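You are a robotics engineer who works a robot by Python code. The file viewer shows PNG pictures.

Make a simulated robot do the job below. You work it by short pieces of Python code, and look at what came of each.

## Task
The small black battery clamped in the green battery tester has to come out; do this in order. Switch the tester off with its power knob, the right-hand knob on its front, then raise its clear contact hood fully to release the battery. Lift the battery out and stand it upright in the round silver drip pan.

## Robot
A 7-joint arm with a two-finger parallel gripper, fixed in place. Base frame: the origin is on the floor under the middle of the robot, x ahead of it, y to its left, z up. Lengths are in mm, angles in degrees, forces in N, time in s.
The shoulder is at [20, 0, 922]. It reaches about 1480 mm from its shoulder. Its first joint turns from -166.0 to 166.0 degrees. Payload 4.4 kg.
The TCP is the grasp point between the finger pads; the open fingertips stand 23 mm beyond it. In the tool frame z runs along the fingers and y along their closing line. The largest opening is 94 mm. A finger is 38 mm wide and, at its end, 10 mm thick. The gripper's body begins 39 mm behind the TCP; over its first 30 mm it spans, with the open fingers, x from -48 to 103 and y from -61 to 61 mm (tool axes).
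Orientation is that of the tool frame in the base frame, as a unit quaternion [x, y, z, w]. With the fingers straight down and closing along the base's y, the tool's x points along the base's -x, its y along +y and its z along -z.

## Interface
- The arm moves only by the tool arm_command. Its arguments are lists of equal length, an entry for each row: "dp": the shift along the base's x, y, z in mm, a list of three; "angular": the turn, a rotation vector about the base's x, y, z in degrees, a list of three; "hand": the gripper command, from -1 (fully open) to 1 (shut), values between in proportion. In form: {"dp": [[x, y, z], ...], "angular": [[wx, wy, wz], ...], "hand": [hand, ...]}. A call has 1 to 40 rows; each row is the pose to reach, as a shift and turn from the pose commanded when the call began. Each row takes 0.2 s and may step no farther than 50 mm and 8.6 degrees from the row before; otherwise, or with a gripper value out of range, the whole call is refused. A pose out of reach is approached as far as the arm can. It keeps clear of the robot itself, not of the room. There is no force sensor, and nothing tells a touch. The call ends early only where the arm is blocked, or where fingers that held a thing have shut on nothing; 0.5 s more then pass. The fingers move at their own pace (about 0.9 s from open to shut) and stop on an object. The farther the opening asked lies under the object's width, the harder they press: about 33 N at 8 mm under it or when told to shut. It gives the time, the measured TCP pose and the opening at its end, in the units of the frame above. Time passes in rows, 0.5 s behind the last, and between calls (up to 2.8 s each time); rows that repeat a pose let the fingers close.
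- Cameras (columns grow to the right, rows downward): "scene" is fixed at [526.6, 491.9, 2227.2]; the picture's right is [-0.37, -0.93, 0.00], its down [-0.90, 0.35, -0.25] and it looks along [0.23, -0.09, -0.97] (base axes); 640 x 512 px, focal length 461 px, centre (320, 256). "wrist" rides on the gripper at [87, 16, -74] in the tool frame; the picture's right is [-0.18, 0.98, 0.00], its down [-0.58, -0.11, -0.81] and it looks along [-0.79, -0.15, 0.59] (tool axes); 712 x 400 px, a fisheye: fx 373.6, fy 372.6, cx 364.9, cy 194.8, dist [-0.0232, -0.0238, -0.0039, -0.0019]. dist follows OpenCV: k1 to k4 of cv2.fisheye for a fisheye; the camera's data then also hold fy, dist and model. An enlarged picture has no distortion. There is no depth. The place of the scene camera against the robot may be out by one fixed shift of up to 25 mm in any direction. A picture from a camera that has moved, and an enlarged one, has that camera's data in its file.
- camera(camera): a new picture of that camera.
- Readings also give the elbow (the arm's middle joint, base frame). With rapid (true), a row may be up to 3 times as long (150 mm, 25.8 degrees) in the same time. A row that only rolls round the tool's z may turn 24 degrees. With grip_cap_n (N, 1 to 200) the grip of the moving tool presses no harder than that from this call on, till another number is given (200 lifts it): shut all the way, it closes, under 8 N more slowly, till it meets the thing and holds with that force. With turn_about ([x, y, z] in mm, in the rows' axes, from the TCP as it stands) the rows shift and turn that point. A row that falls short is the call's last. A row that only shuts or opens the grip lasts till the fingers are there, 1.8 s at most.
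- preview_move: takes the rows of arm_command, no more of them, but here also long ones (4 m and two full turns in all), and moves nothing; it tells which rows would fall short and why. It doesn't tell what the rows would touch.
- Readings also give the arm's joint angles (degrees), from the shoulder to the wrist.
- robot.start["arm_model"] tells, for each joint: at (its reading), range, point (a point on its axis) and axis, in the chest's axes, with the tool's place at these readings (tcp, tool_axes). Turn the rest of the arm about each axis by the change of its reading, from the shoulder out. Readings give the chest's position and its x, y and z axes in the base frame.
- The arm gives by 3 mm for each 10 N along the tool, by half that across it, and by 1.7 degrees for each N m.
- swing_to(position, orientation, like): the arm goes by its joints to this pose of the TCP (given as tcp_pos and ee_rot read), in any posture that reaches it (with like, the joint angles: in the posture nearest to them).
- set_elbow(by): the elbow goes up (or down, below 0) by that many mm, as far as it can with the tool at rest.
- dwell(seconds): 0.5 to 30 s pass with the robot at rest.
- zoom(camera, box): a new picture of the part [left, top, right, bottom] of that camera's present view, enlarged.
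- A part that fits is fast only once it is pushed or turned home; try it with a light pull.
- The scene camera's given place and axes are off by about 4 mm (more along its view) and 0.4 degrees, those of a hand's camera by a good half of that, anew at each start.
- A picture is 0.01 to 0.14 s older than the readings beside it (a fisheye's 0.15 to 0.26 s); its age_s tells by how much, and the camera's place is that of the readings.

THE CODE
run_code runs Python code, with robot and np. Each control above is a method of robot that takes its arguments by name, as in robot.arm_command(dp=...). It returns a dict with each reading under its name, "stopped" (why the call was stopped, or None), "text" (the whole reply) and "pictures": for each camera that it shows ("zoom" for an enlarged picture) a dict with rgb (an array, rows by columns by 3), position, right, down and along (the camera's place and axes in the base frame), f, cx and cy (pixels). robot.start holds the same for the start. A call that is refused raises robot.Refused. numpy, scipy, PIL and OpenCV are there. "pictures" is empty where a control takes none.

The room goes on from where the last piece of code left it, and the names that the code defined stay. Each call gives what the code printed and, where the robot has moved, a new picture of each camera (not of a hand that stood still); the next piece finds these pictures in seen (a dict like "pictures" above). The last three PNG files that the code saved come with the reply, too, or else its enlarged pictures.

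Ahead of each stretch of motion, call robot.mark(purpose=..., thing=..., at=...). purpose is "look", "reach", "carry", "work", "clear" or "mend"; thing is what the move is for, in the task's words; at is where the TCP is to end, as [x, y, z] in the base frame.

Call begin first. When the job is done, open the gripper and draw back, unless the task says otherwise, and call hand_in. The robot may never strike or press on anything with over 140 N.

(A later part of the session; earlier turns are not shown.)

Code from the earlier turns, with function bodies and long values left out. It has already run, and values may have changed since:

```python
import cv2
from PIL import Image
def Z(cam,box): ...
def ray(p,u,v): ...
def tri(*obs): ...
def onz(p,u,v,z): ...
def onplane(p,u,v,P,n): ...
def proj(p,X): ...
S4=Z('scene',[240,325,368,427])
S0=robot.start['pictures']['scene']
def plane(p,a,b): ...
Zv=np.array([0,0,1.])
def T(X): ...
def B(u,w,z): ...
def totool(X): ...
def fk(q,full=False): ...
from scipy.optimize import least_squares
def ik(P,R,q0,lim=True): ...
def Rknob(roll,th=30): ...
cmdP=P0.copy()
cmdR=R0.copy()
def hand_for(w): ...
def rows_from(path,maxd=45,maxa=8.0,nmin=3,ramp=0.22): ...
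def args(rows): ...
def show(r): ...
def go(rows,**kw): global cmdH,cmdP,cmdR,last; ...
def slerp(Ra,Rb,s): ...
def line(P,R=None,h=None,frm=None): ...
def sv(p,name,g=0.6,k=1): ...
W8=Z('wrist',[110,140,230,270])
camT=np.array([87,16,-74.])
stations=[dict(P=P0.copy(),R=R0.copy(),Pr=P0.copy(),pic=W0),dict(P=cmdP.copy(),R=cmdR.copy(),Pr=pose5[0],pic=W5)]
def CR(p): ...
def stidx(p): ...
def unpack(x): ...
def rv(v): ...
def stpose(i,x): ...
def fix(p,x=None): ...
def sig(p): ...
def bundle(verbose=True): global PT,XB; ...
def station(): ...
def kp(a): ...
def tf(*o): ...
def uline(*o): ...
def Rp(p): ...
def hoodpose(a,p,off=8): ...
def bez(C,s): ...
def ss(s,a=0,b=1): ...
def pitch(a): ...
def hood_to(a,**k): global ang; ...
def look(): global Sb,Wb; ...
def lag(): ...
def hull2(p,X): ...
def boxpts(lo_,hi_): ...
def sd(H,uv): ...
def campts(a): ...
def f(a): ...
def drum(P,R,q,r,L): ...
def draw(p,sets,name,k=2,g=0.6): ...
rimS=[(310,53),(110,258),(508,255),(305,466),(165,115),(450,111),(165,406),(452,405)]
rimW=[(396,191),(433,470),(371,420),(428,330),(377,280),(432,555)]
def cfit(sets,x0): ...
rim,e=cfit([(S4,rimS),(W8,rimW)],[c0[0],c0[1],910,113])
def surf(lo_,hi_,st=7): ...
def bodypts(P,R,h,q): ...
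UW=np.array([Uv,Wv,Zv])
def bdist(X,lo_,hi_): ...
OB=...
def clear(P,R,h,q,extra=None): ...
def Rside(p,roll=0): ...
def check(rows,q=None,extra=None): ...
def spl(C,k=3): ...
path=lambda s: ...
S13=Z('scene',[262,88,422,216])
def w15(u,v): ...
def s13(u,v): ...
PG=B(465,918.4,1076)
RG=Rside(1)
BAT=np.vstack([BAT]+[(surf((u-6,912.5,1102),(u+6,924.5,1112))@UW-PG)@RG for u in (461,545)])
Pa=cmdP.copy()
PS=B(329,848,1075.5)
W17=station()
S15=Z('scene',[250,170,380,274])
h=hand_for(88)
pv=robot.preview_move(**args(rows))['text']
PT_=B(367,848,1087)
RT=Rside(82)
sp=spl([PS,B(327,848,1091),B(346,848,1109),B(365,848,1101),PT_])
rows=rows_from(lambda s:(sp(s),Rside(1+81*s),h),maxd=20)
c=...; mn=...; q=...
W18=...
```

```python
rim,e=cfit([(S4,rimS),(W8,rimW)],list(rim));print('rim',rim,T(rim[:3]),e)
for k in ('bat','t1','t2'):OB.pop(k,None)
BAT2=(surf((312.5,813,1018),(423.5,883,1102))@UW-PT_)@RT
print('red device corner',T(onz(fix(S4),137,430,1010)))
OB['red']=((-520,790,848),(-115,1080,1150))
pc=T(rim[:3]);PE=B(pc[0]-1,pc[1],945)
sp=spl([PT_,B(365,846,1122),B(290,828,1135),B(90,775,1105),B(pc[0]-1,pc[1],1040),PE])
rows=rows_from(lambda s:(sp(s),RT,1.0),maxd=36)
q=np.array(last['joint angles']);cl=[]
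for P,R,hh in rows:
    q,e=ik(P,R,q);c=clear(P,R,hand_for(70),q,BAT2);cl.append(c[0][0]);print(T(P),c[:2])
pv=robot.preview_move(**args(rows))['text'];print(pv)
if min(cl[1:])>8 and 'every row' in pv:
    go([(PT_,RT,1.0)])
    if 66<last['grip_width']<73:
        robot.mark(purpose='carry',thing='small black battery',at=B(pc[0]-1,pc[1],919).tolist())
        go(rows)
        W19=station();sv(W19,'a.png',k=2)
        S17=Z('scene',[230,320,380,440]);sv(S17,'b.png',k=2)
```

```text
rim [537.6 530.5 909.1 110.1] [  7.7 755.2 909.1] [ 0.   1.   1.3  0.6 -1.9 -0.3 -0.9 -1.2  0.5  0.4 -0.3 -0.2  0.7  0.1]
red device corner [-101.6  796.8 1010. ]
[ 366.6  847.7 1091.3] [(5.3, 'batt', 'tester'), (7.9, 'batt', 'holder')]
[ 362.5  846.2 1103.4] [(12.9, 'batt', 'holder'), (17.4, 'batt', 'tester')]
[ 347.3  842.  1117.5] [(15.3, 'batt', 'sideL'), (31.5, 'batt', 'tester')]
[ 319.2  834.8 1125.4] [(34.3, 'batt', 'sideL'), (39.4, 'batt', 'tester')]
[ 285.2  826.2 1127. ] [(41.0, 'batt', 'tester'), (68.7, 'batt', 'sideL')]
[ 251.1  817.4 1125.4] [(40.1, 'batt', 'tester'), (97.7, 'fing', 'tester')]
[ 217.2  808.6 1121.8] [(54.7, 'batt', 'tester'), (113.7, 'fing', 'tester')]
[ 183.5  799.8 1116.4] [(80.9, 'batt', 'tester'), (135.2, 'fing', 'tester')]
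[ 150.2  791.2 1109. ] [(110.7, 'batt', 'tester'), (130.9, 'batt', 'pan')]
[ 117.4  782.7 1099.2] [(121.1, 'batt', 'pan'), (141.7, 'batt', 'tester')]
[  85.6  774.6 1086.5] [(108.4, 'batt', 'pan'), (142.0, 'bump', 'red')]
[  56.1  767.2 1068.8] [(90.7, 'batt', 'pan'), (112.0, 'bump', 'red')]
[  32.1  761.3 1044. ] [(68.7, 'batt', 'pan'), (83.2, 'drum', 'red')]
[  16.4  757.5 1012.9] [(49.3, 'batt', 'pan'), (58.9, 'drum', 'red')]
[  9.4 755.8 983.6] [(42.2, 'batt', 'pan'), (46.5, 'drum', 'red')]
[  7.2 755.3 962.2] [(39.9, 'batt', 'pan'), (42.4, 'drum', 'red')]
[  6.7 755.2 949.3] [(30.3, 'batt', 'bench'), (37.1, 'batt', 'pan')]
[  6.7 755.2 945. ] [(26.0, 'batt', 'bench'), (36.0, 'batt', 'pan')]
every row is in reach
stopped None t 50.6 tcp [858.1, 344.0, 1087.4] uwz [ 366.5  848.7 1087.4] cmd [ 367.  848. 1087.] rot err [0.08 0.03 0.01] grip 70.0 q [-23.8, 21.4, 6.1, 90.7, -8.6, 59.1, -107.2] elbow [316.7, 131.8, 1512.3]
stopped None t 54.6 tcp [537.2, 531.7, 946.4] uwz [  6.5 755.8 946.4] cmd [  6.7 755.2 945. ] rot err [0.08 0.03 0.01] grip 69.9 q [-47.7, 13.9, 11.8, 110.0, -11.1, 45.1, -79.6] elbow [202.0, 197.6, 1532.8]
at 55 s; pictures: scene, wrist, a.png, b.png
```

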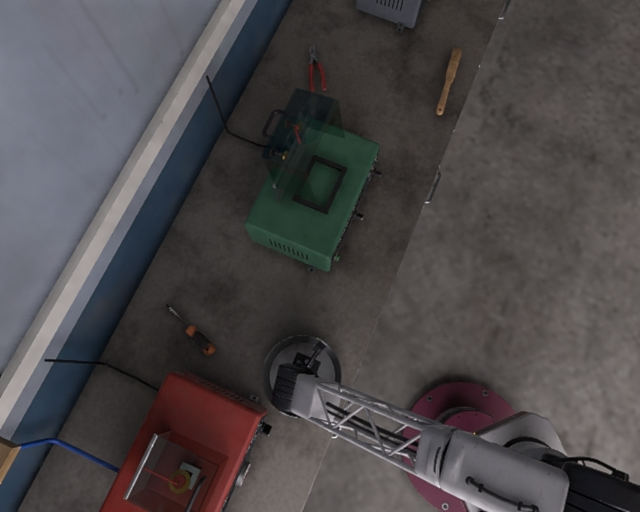

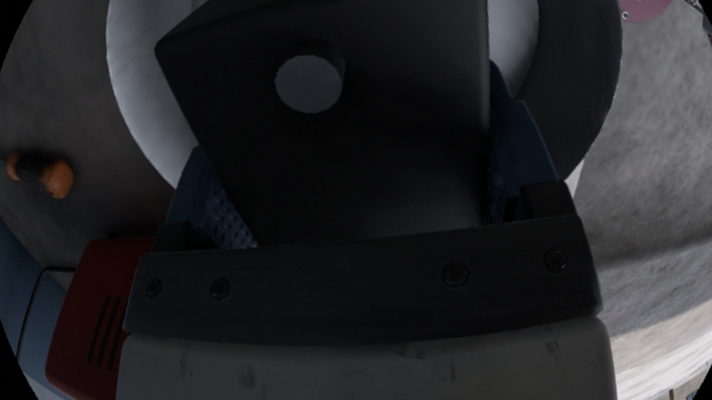

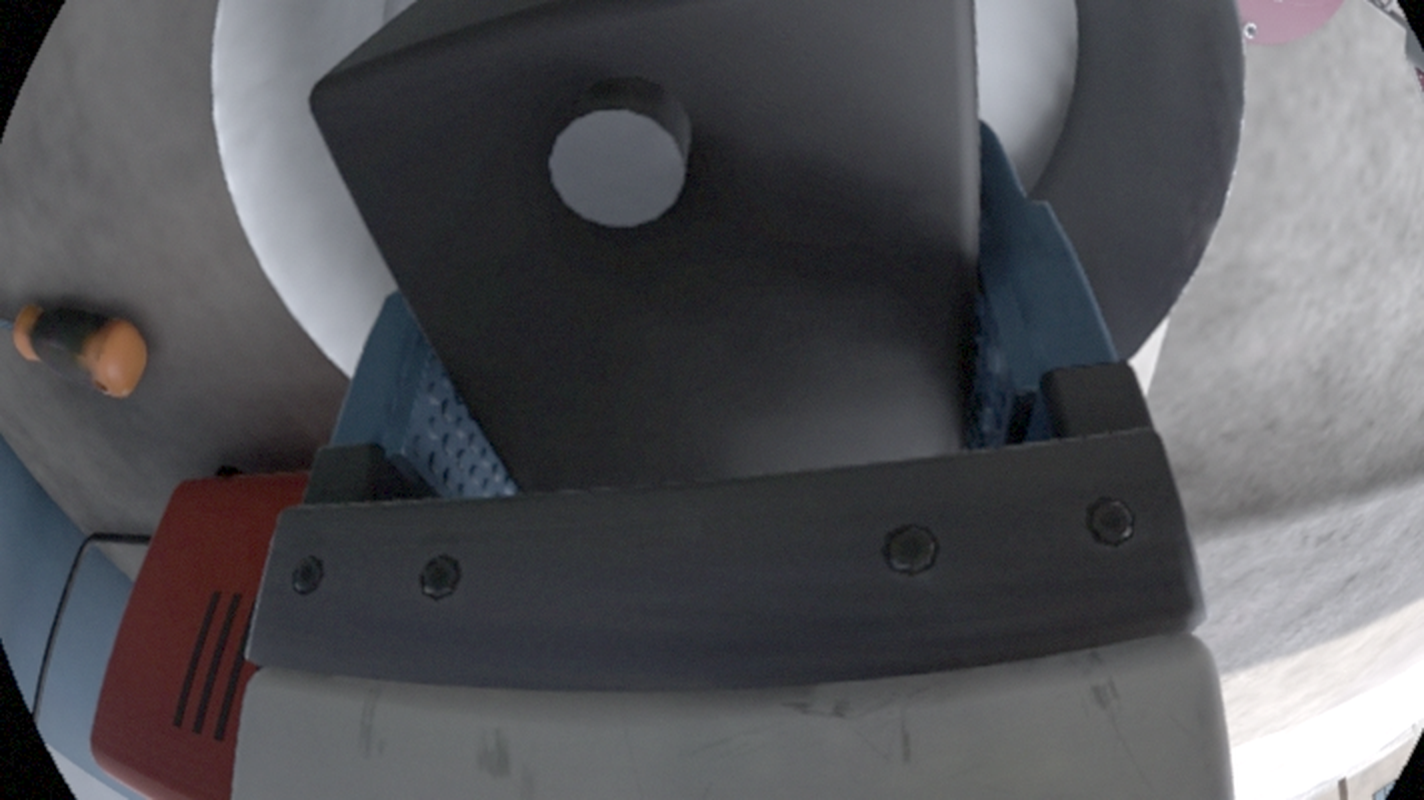

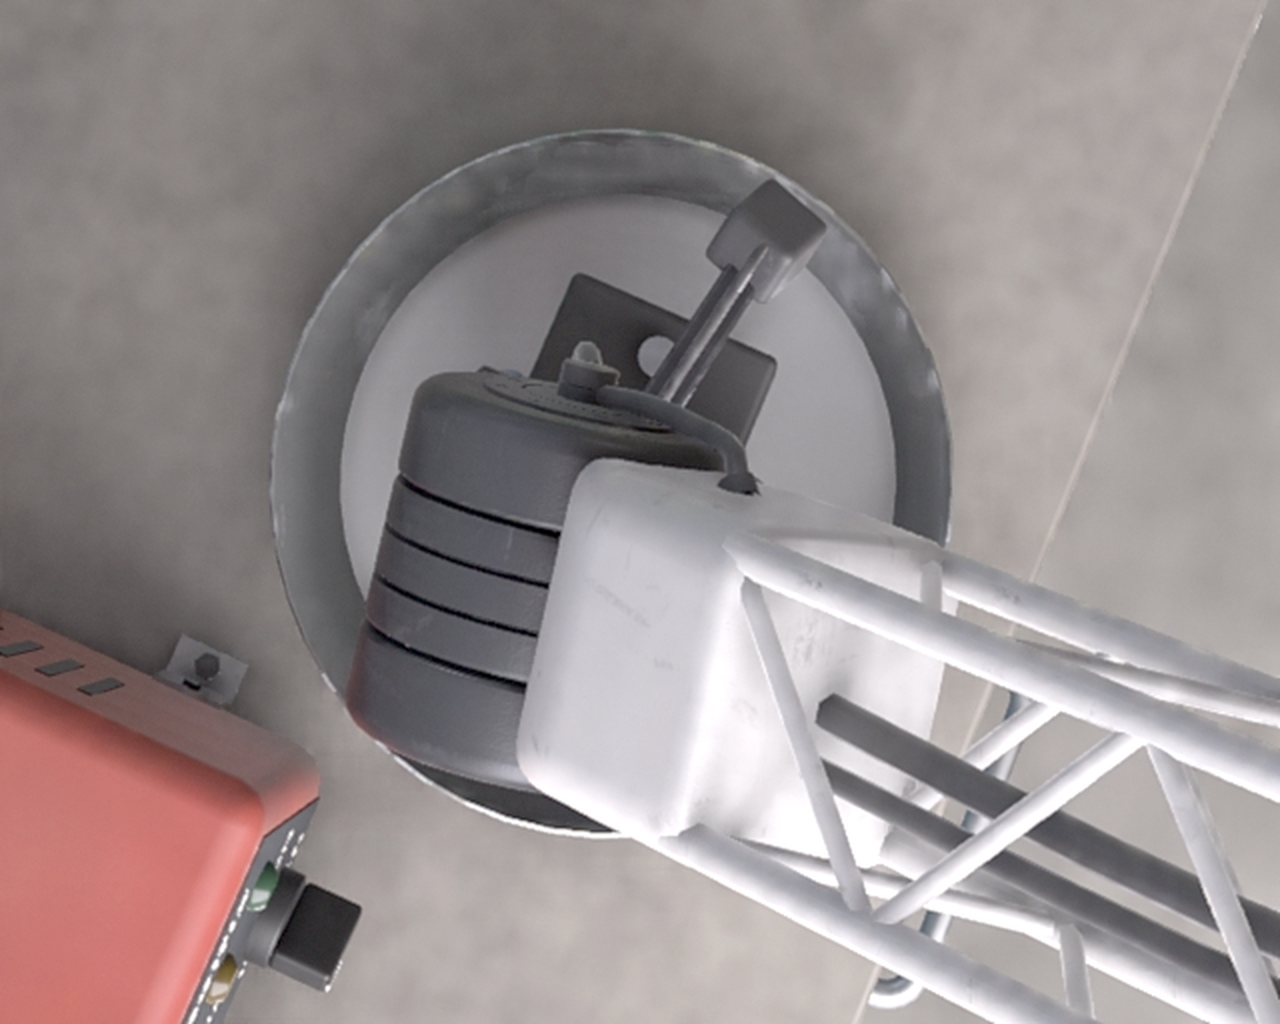

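```python
bundle(False)
i=len(stations)-1
rimW2=np.array([(218,10),(212,90),(228,190),(275,290),(345,372),(1240,10),(1244,90),(1228,195),(1185,290),(1132,357)])/2
flW2=np.array([(1076,5),(1078,50),(1068,110),(1050,160),(1032,192),(384,12)])/2
flS=[(150,256),(475,255),(315,90),(310,422)]
print(cfit([(S4,rimS),(W8,rimW),(W19,rimW2)],list(rim)))
print(cfit([(S4,flS),(W19,flW2)],[rim[0],rim[1],850,94]))
def outline(Wp,i,dx,dz,rot,name):
    P,R=stpose(i,XB);q=fix(Wp)
    im=cv2.resize(np.clip((Wp['rgb']/255.)**0.5*300,0,255).astype('uint8'),None,fx=2,fy=2,interpolation=cv2.INTER_CUBIC)
    for L in edges:
        X=P+(L@rv([0,rot,0]).T+[dx,0,dz])@R.T
        cv2.polylines(im,[np.round(np.array([proj(q,x) for x in X])*2).astype('int32')],False,(255,255,0),1)
    return im
def tl(X):return (np.array(X,float)@UW-PT_)@RT
t=np.linspace(0,2*np.pi,60)
def fitb(Wp,i,term,rad,left,right,corner):
    P,R=stpose(i,XB);q=fix(Wp)
    def f(a):
        pr=lambda X:np.array([proj(q,x) for x in P+(tl(X)@rv([0,a[3],a[4]]).T+a[:3])@R.T])*2
        C=pr(np.c_[410+5.8*np.cos(t),848+5.8*np.sin(t),1112+0*t])
        r=[*((C.max(0)+C.min(0))/2-term),(np.ptp(C[:,0])-rad)*.3]
        for pts_,w in ((left,882.6),(right,813.4)):
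            E=pr([(u,w,1101) for u in np.linspace(320,424,300)])
            r+=[np.interp(v,E[::-1,1],E[::-1,0])-u for u,v in pts_]
        r+=list(pr([(423,882.3,1101)])[0]-corner);return r
    s=least_squares(f,np.zeros(5));print(s.x.round(2),np.round(s.fun,1))
fitb(W18,i-1,(626,146),134,[(384,238),(528,492)],[(978,100),(968,440)],(320,80))
fitb(W19,i,(618,168),137,[(400,291),(518,493)],[(978,100),(966,440)],(310,98))
Wn=robot.camera(camera='wrist')['pictures']['wrist']
g=lambda p:np.clip((p['rgb'].mean(2)/255.)**0.45*330,0,255).astype('uint8')
Image.fromarray(np.dstack([g(W18),g(Wn),g(Wn)])).resize((1424,800),Image.LANCZOS).save('a.png')
```

```text
cost 37.3 scene [-2.86 -8.   -7.37 -0.06  0.02 -0.09] wrist [-2.16  1.16  0.32 -0.07  0.02 -0.12] b 1.17
[[-0.38  0.71  0.19 -0.01  0.03  0.  ]
 [-0.59 -1.77  0.1  -0.08  0.03 -0.05]
 [-0.38  0.14  0.88 -0.03 -0.   -0.13]
 [ 0.63  0.76  0.94  0.03  0.07 -0.2 ]
 [ 0.13 -0.05 -0.86  0.01  0.06 -0.13]
 [-0.15 -0.02  1.44 -0.    0.03  0.1 ]
 [-0.68  1.76 -1.25  0.16 -0.03 -0.02]
 [-0.36  1.22  0.23  0.09  0.19 -0.07]
 [-0.23  0.43  0.03  0.19 -0.04  0.03]
 [-0.25  0.45  0.79  0.15  0.05  0.04]]
(array([538.6, 530.8, 909. , 110. ]), array([ 1.2,  2. , -0.2, -1.1, -0.3, -0.4, -1.3, -3.4,  1.9,  0.8, -0.6,
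        0.3,  0.6,  0.4, -2. , -1.5, -0.9,  0.5,  2.2, -1.6,  0.7,  1.8,
        2.9,  4.2]))
(array([539.6, 530.1, 849.7,  93.4]), array([-0.1, -0.2,  3.4, -0. , -1.1, -0.7,  0.4,  0.6,  0.8, -1. ]))
[ 2.37  0.79 -1.42 -1.43  0.08] [-3.3  2.4 -1.6  4.4 -1.1  1.2  0.8 -0.9 -1.5]
[ 1.63  0.18 -3.15 -1.03  0.05] [-1.9  2.4 -2.1  1.4 -0.2 -0.1  1.4  0.2 -2.5]
at 55 s; pictures: a.png
```

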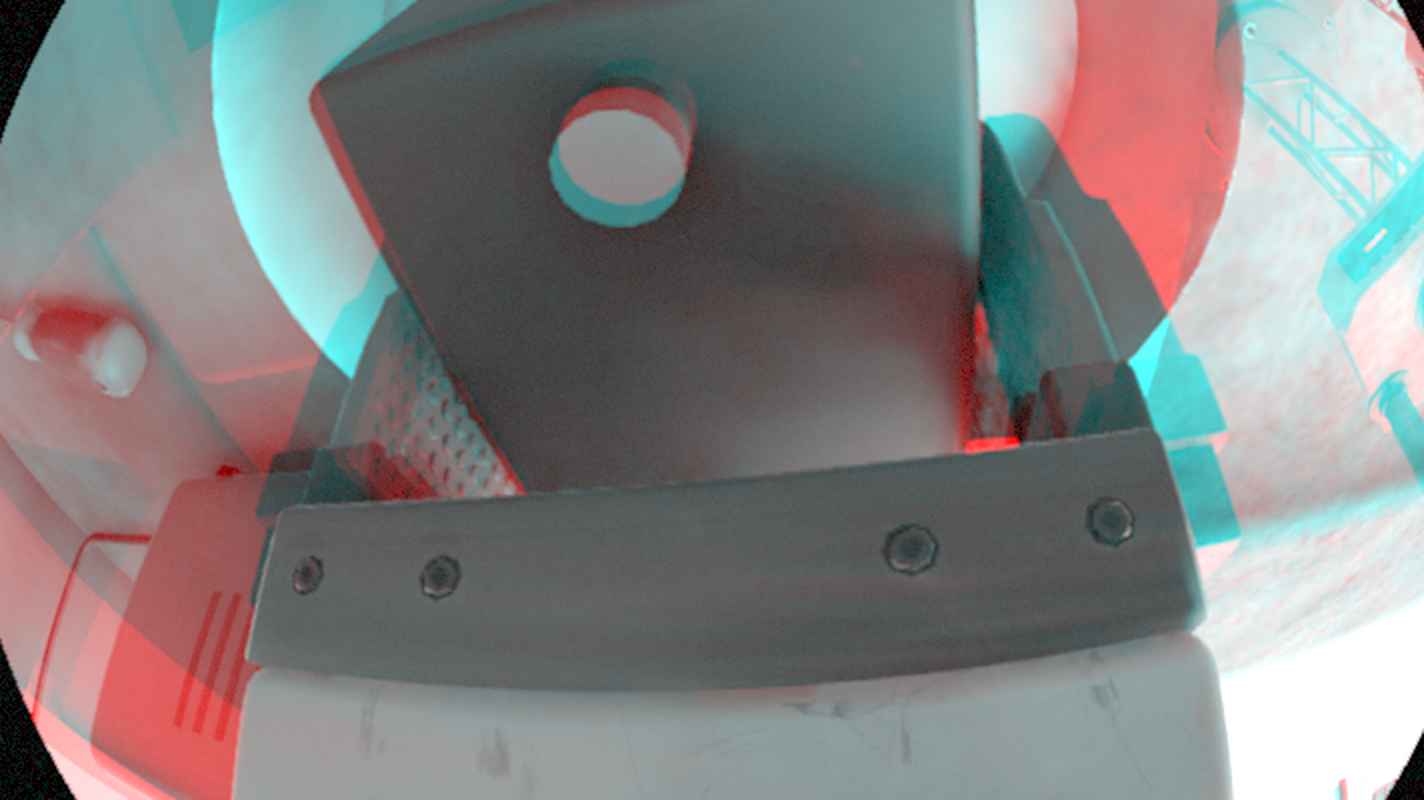

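```python
PF=B(pc[0]-0.5,pc[1],915.0)
robot.mark(purpose='carry',thing='small black battery',at=PF.tolist())
go(rows_from(line(PF),maxd=10))
W20=station();sv(W20,'b.png',k=2)
print(T(W20['position']-cmdR@camT),T(fk(last['joint angles'])[0]),T(W19['position']-cmdR@camT))
Image.fromarray(np.dstack([g(Wn),g(W20),g(W20)])).resize((1424,800),Image.LANCZOS).save('a.png')
```

```text
stopped None t 56.1 tcp [537.7, 530.4, 921.5] uwz [  7.8 755.2 921.5] cmd [  7.2 755.2 915. ] rot err [0.08 0.03 0.01] grip 69.9 q [-47.6, 14.8, 12.8, 110.1, -11.6, 43.1, -79.0] elbow [213.3, 212.4, 1527.2]
[  5.4 755.1 919.7] [  7.4 756.2 922. ] [  5.4 754.9 945.8]
at 56 s; pictures: scene, wrist, b.png, a.png
```

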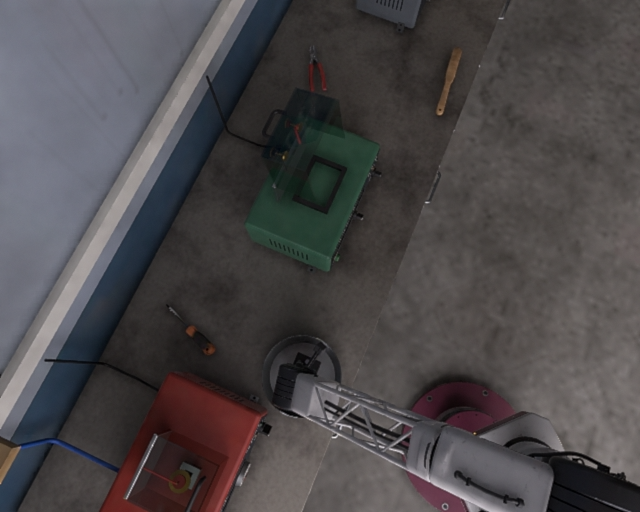

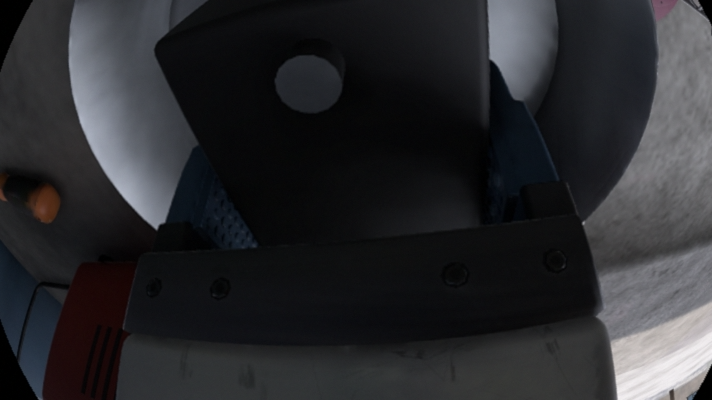

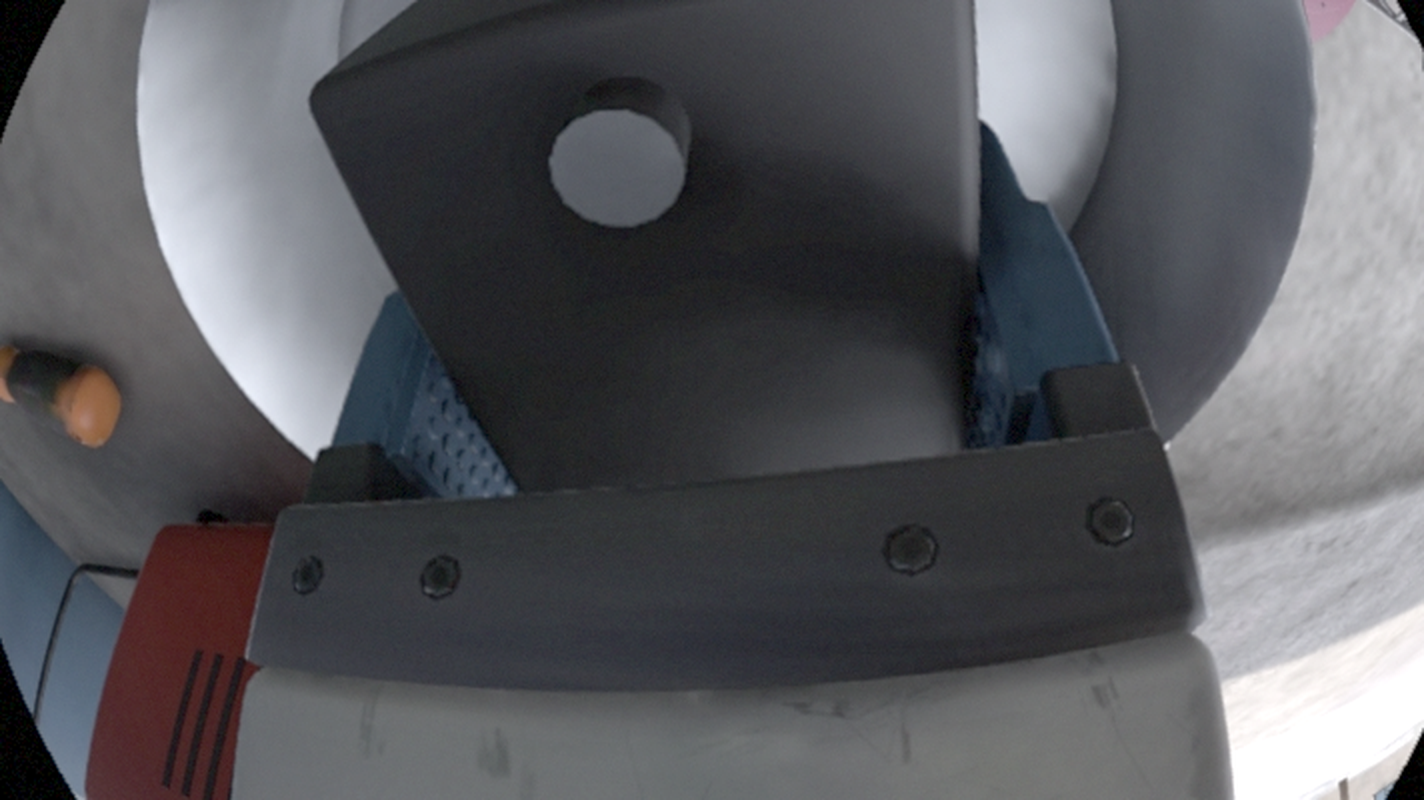

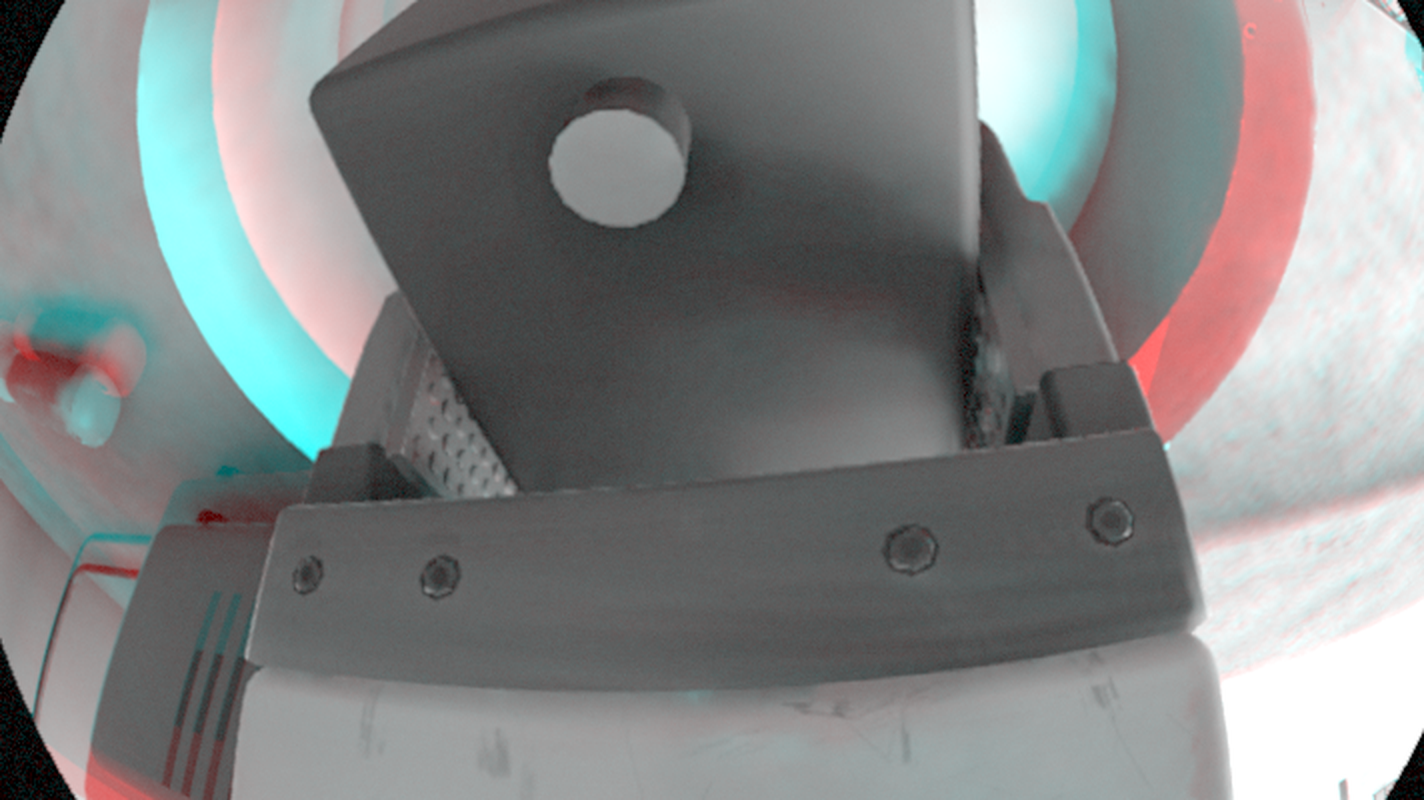

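```python
P1=PF+5*Zv;PEND=B(20,600,1110)
robot.mark(purpose='clear',thing='small black battery',at=PEND.tolist())
sp=spl([P1,P1+60*Zv,P1+150*Zv,PEND])
rows=[(P1,RT,-1.0)]+rows_from(lambda s:(sp(s),RT,-1.0),maxd=36)
go([rows[0],rows[0]])
if last['grip_width']>85:go(rows[1:])
SF=Z('scene',[240,325,368,427]);sv(SF,'a.png',k=1.5)
SH=Z('scene',[262,88,422,216])
sv(dict(rgb=np.hstack([S13['rgb'],SH['rgb']])),'b.png',k=1.2)
sc=robot.camera(camera='scene')['pictures']['scene']
Image.fromarray(np.dstack([g(S0),g(sc),g(sc)])).resize((1280,1024),Image.LANCZOS).save('c.png')
```

```text
stopped None t 57.0 tcp [537.7, 530.6, 921.6] uwz [  7.7 755.4 921.6] cmd [  7.2 755.2 920. ] rot err [0.08 0.03 0.01] grip 93.8 q [-47.6, 14.8, 12.8, 110.1, -11.6, 43.1, -79.0] elbow [213.3, 212.4, 1527.2]
stopped None t 61.6 tcp [436.5, 413.1, 1112.5] uwz [  18.6  600.7 1112.5] cmd [  20.  600. 1110.] rot err [0.08 0.03 0.01] grip 93.8 q [-47.1, -25.8, 44.7, 98.4, -8.9, 63.1, -84.0] elbow [27.6, 7.5, 1525.7]
at 62 s; pictures: scene, wrist, a.png, b.png, c.png
```

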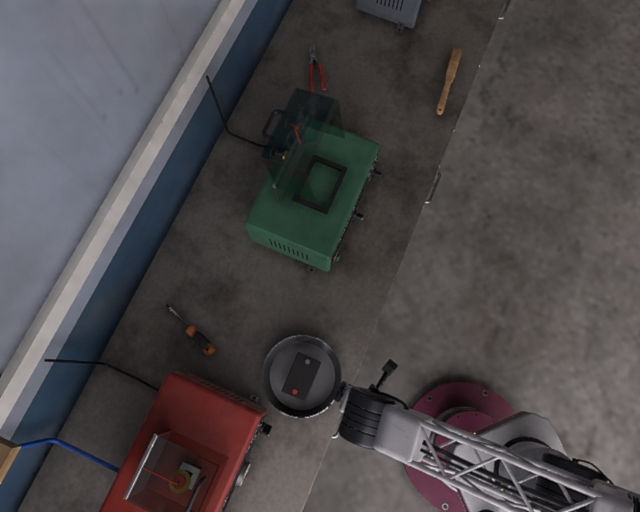

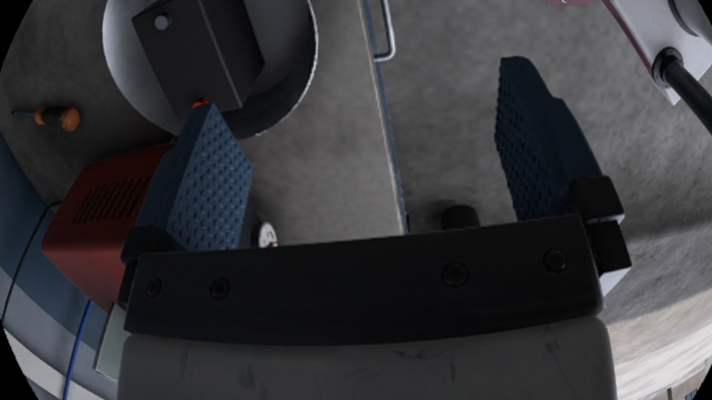

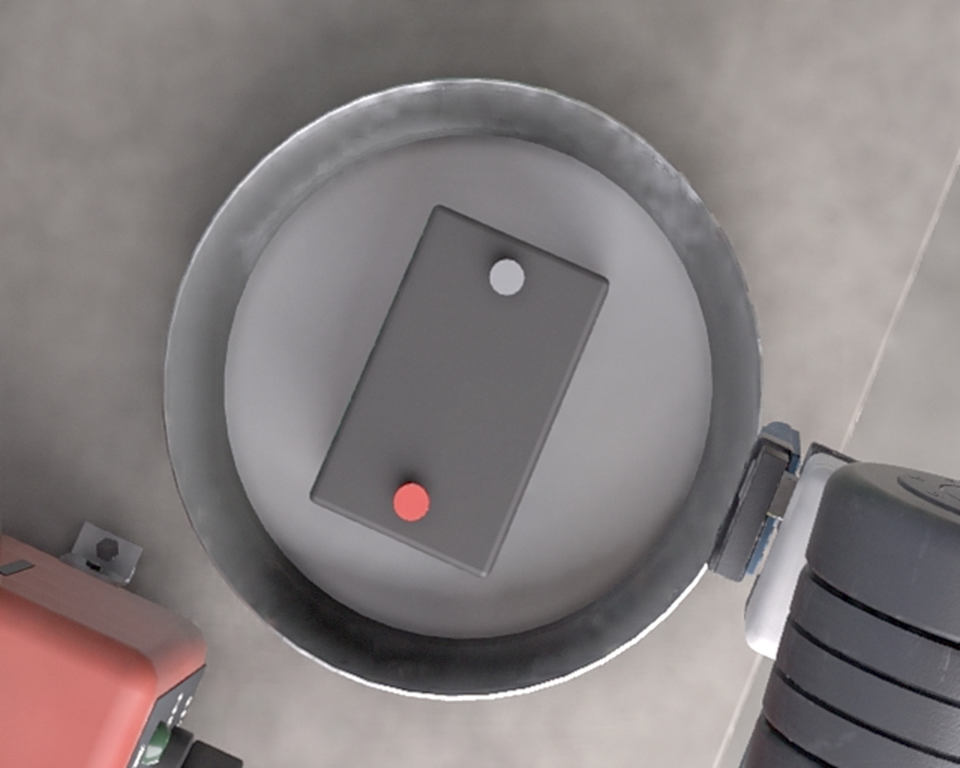

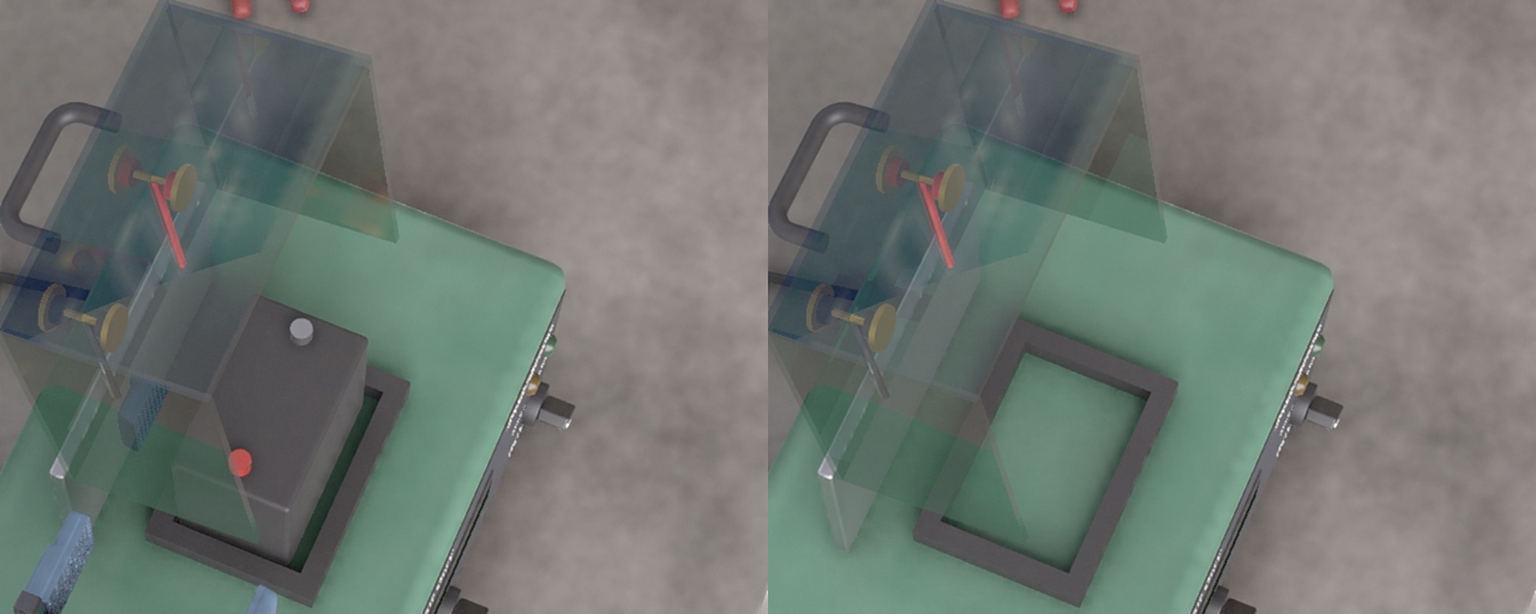

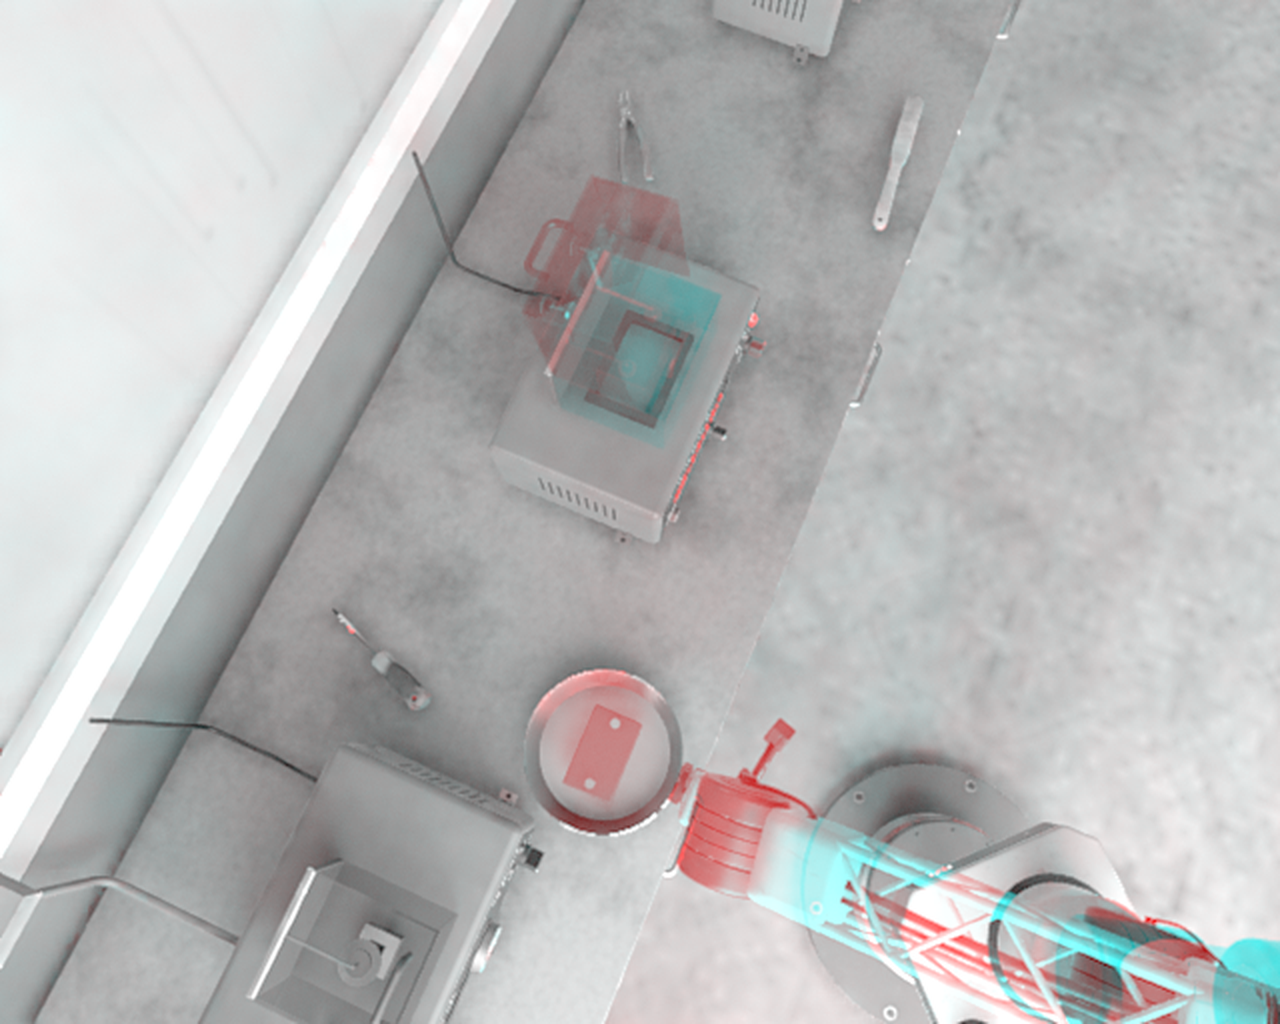

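Request:
hand_in()

```text
Handed in.
```

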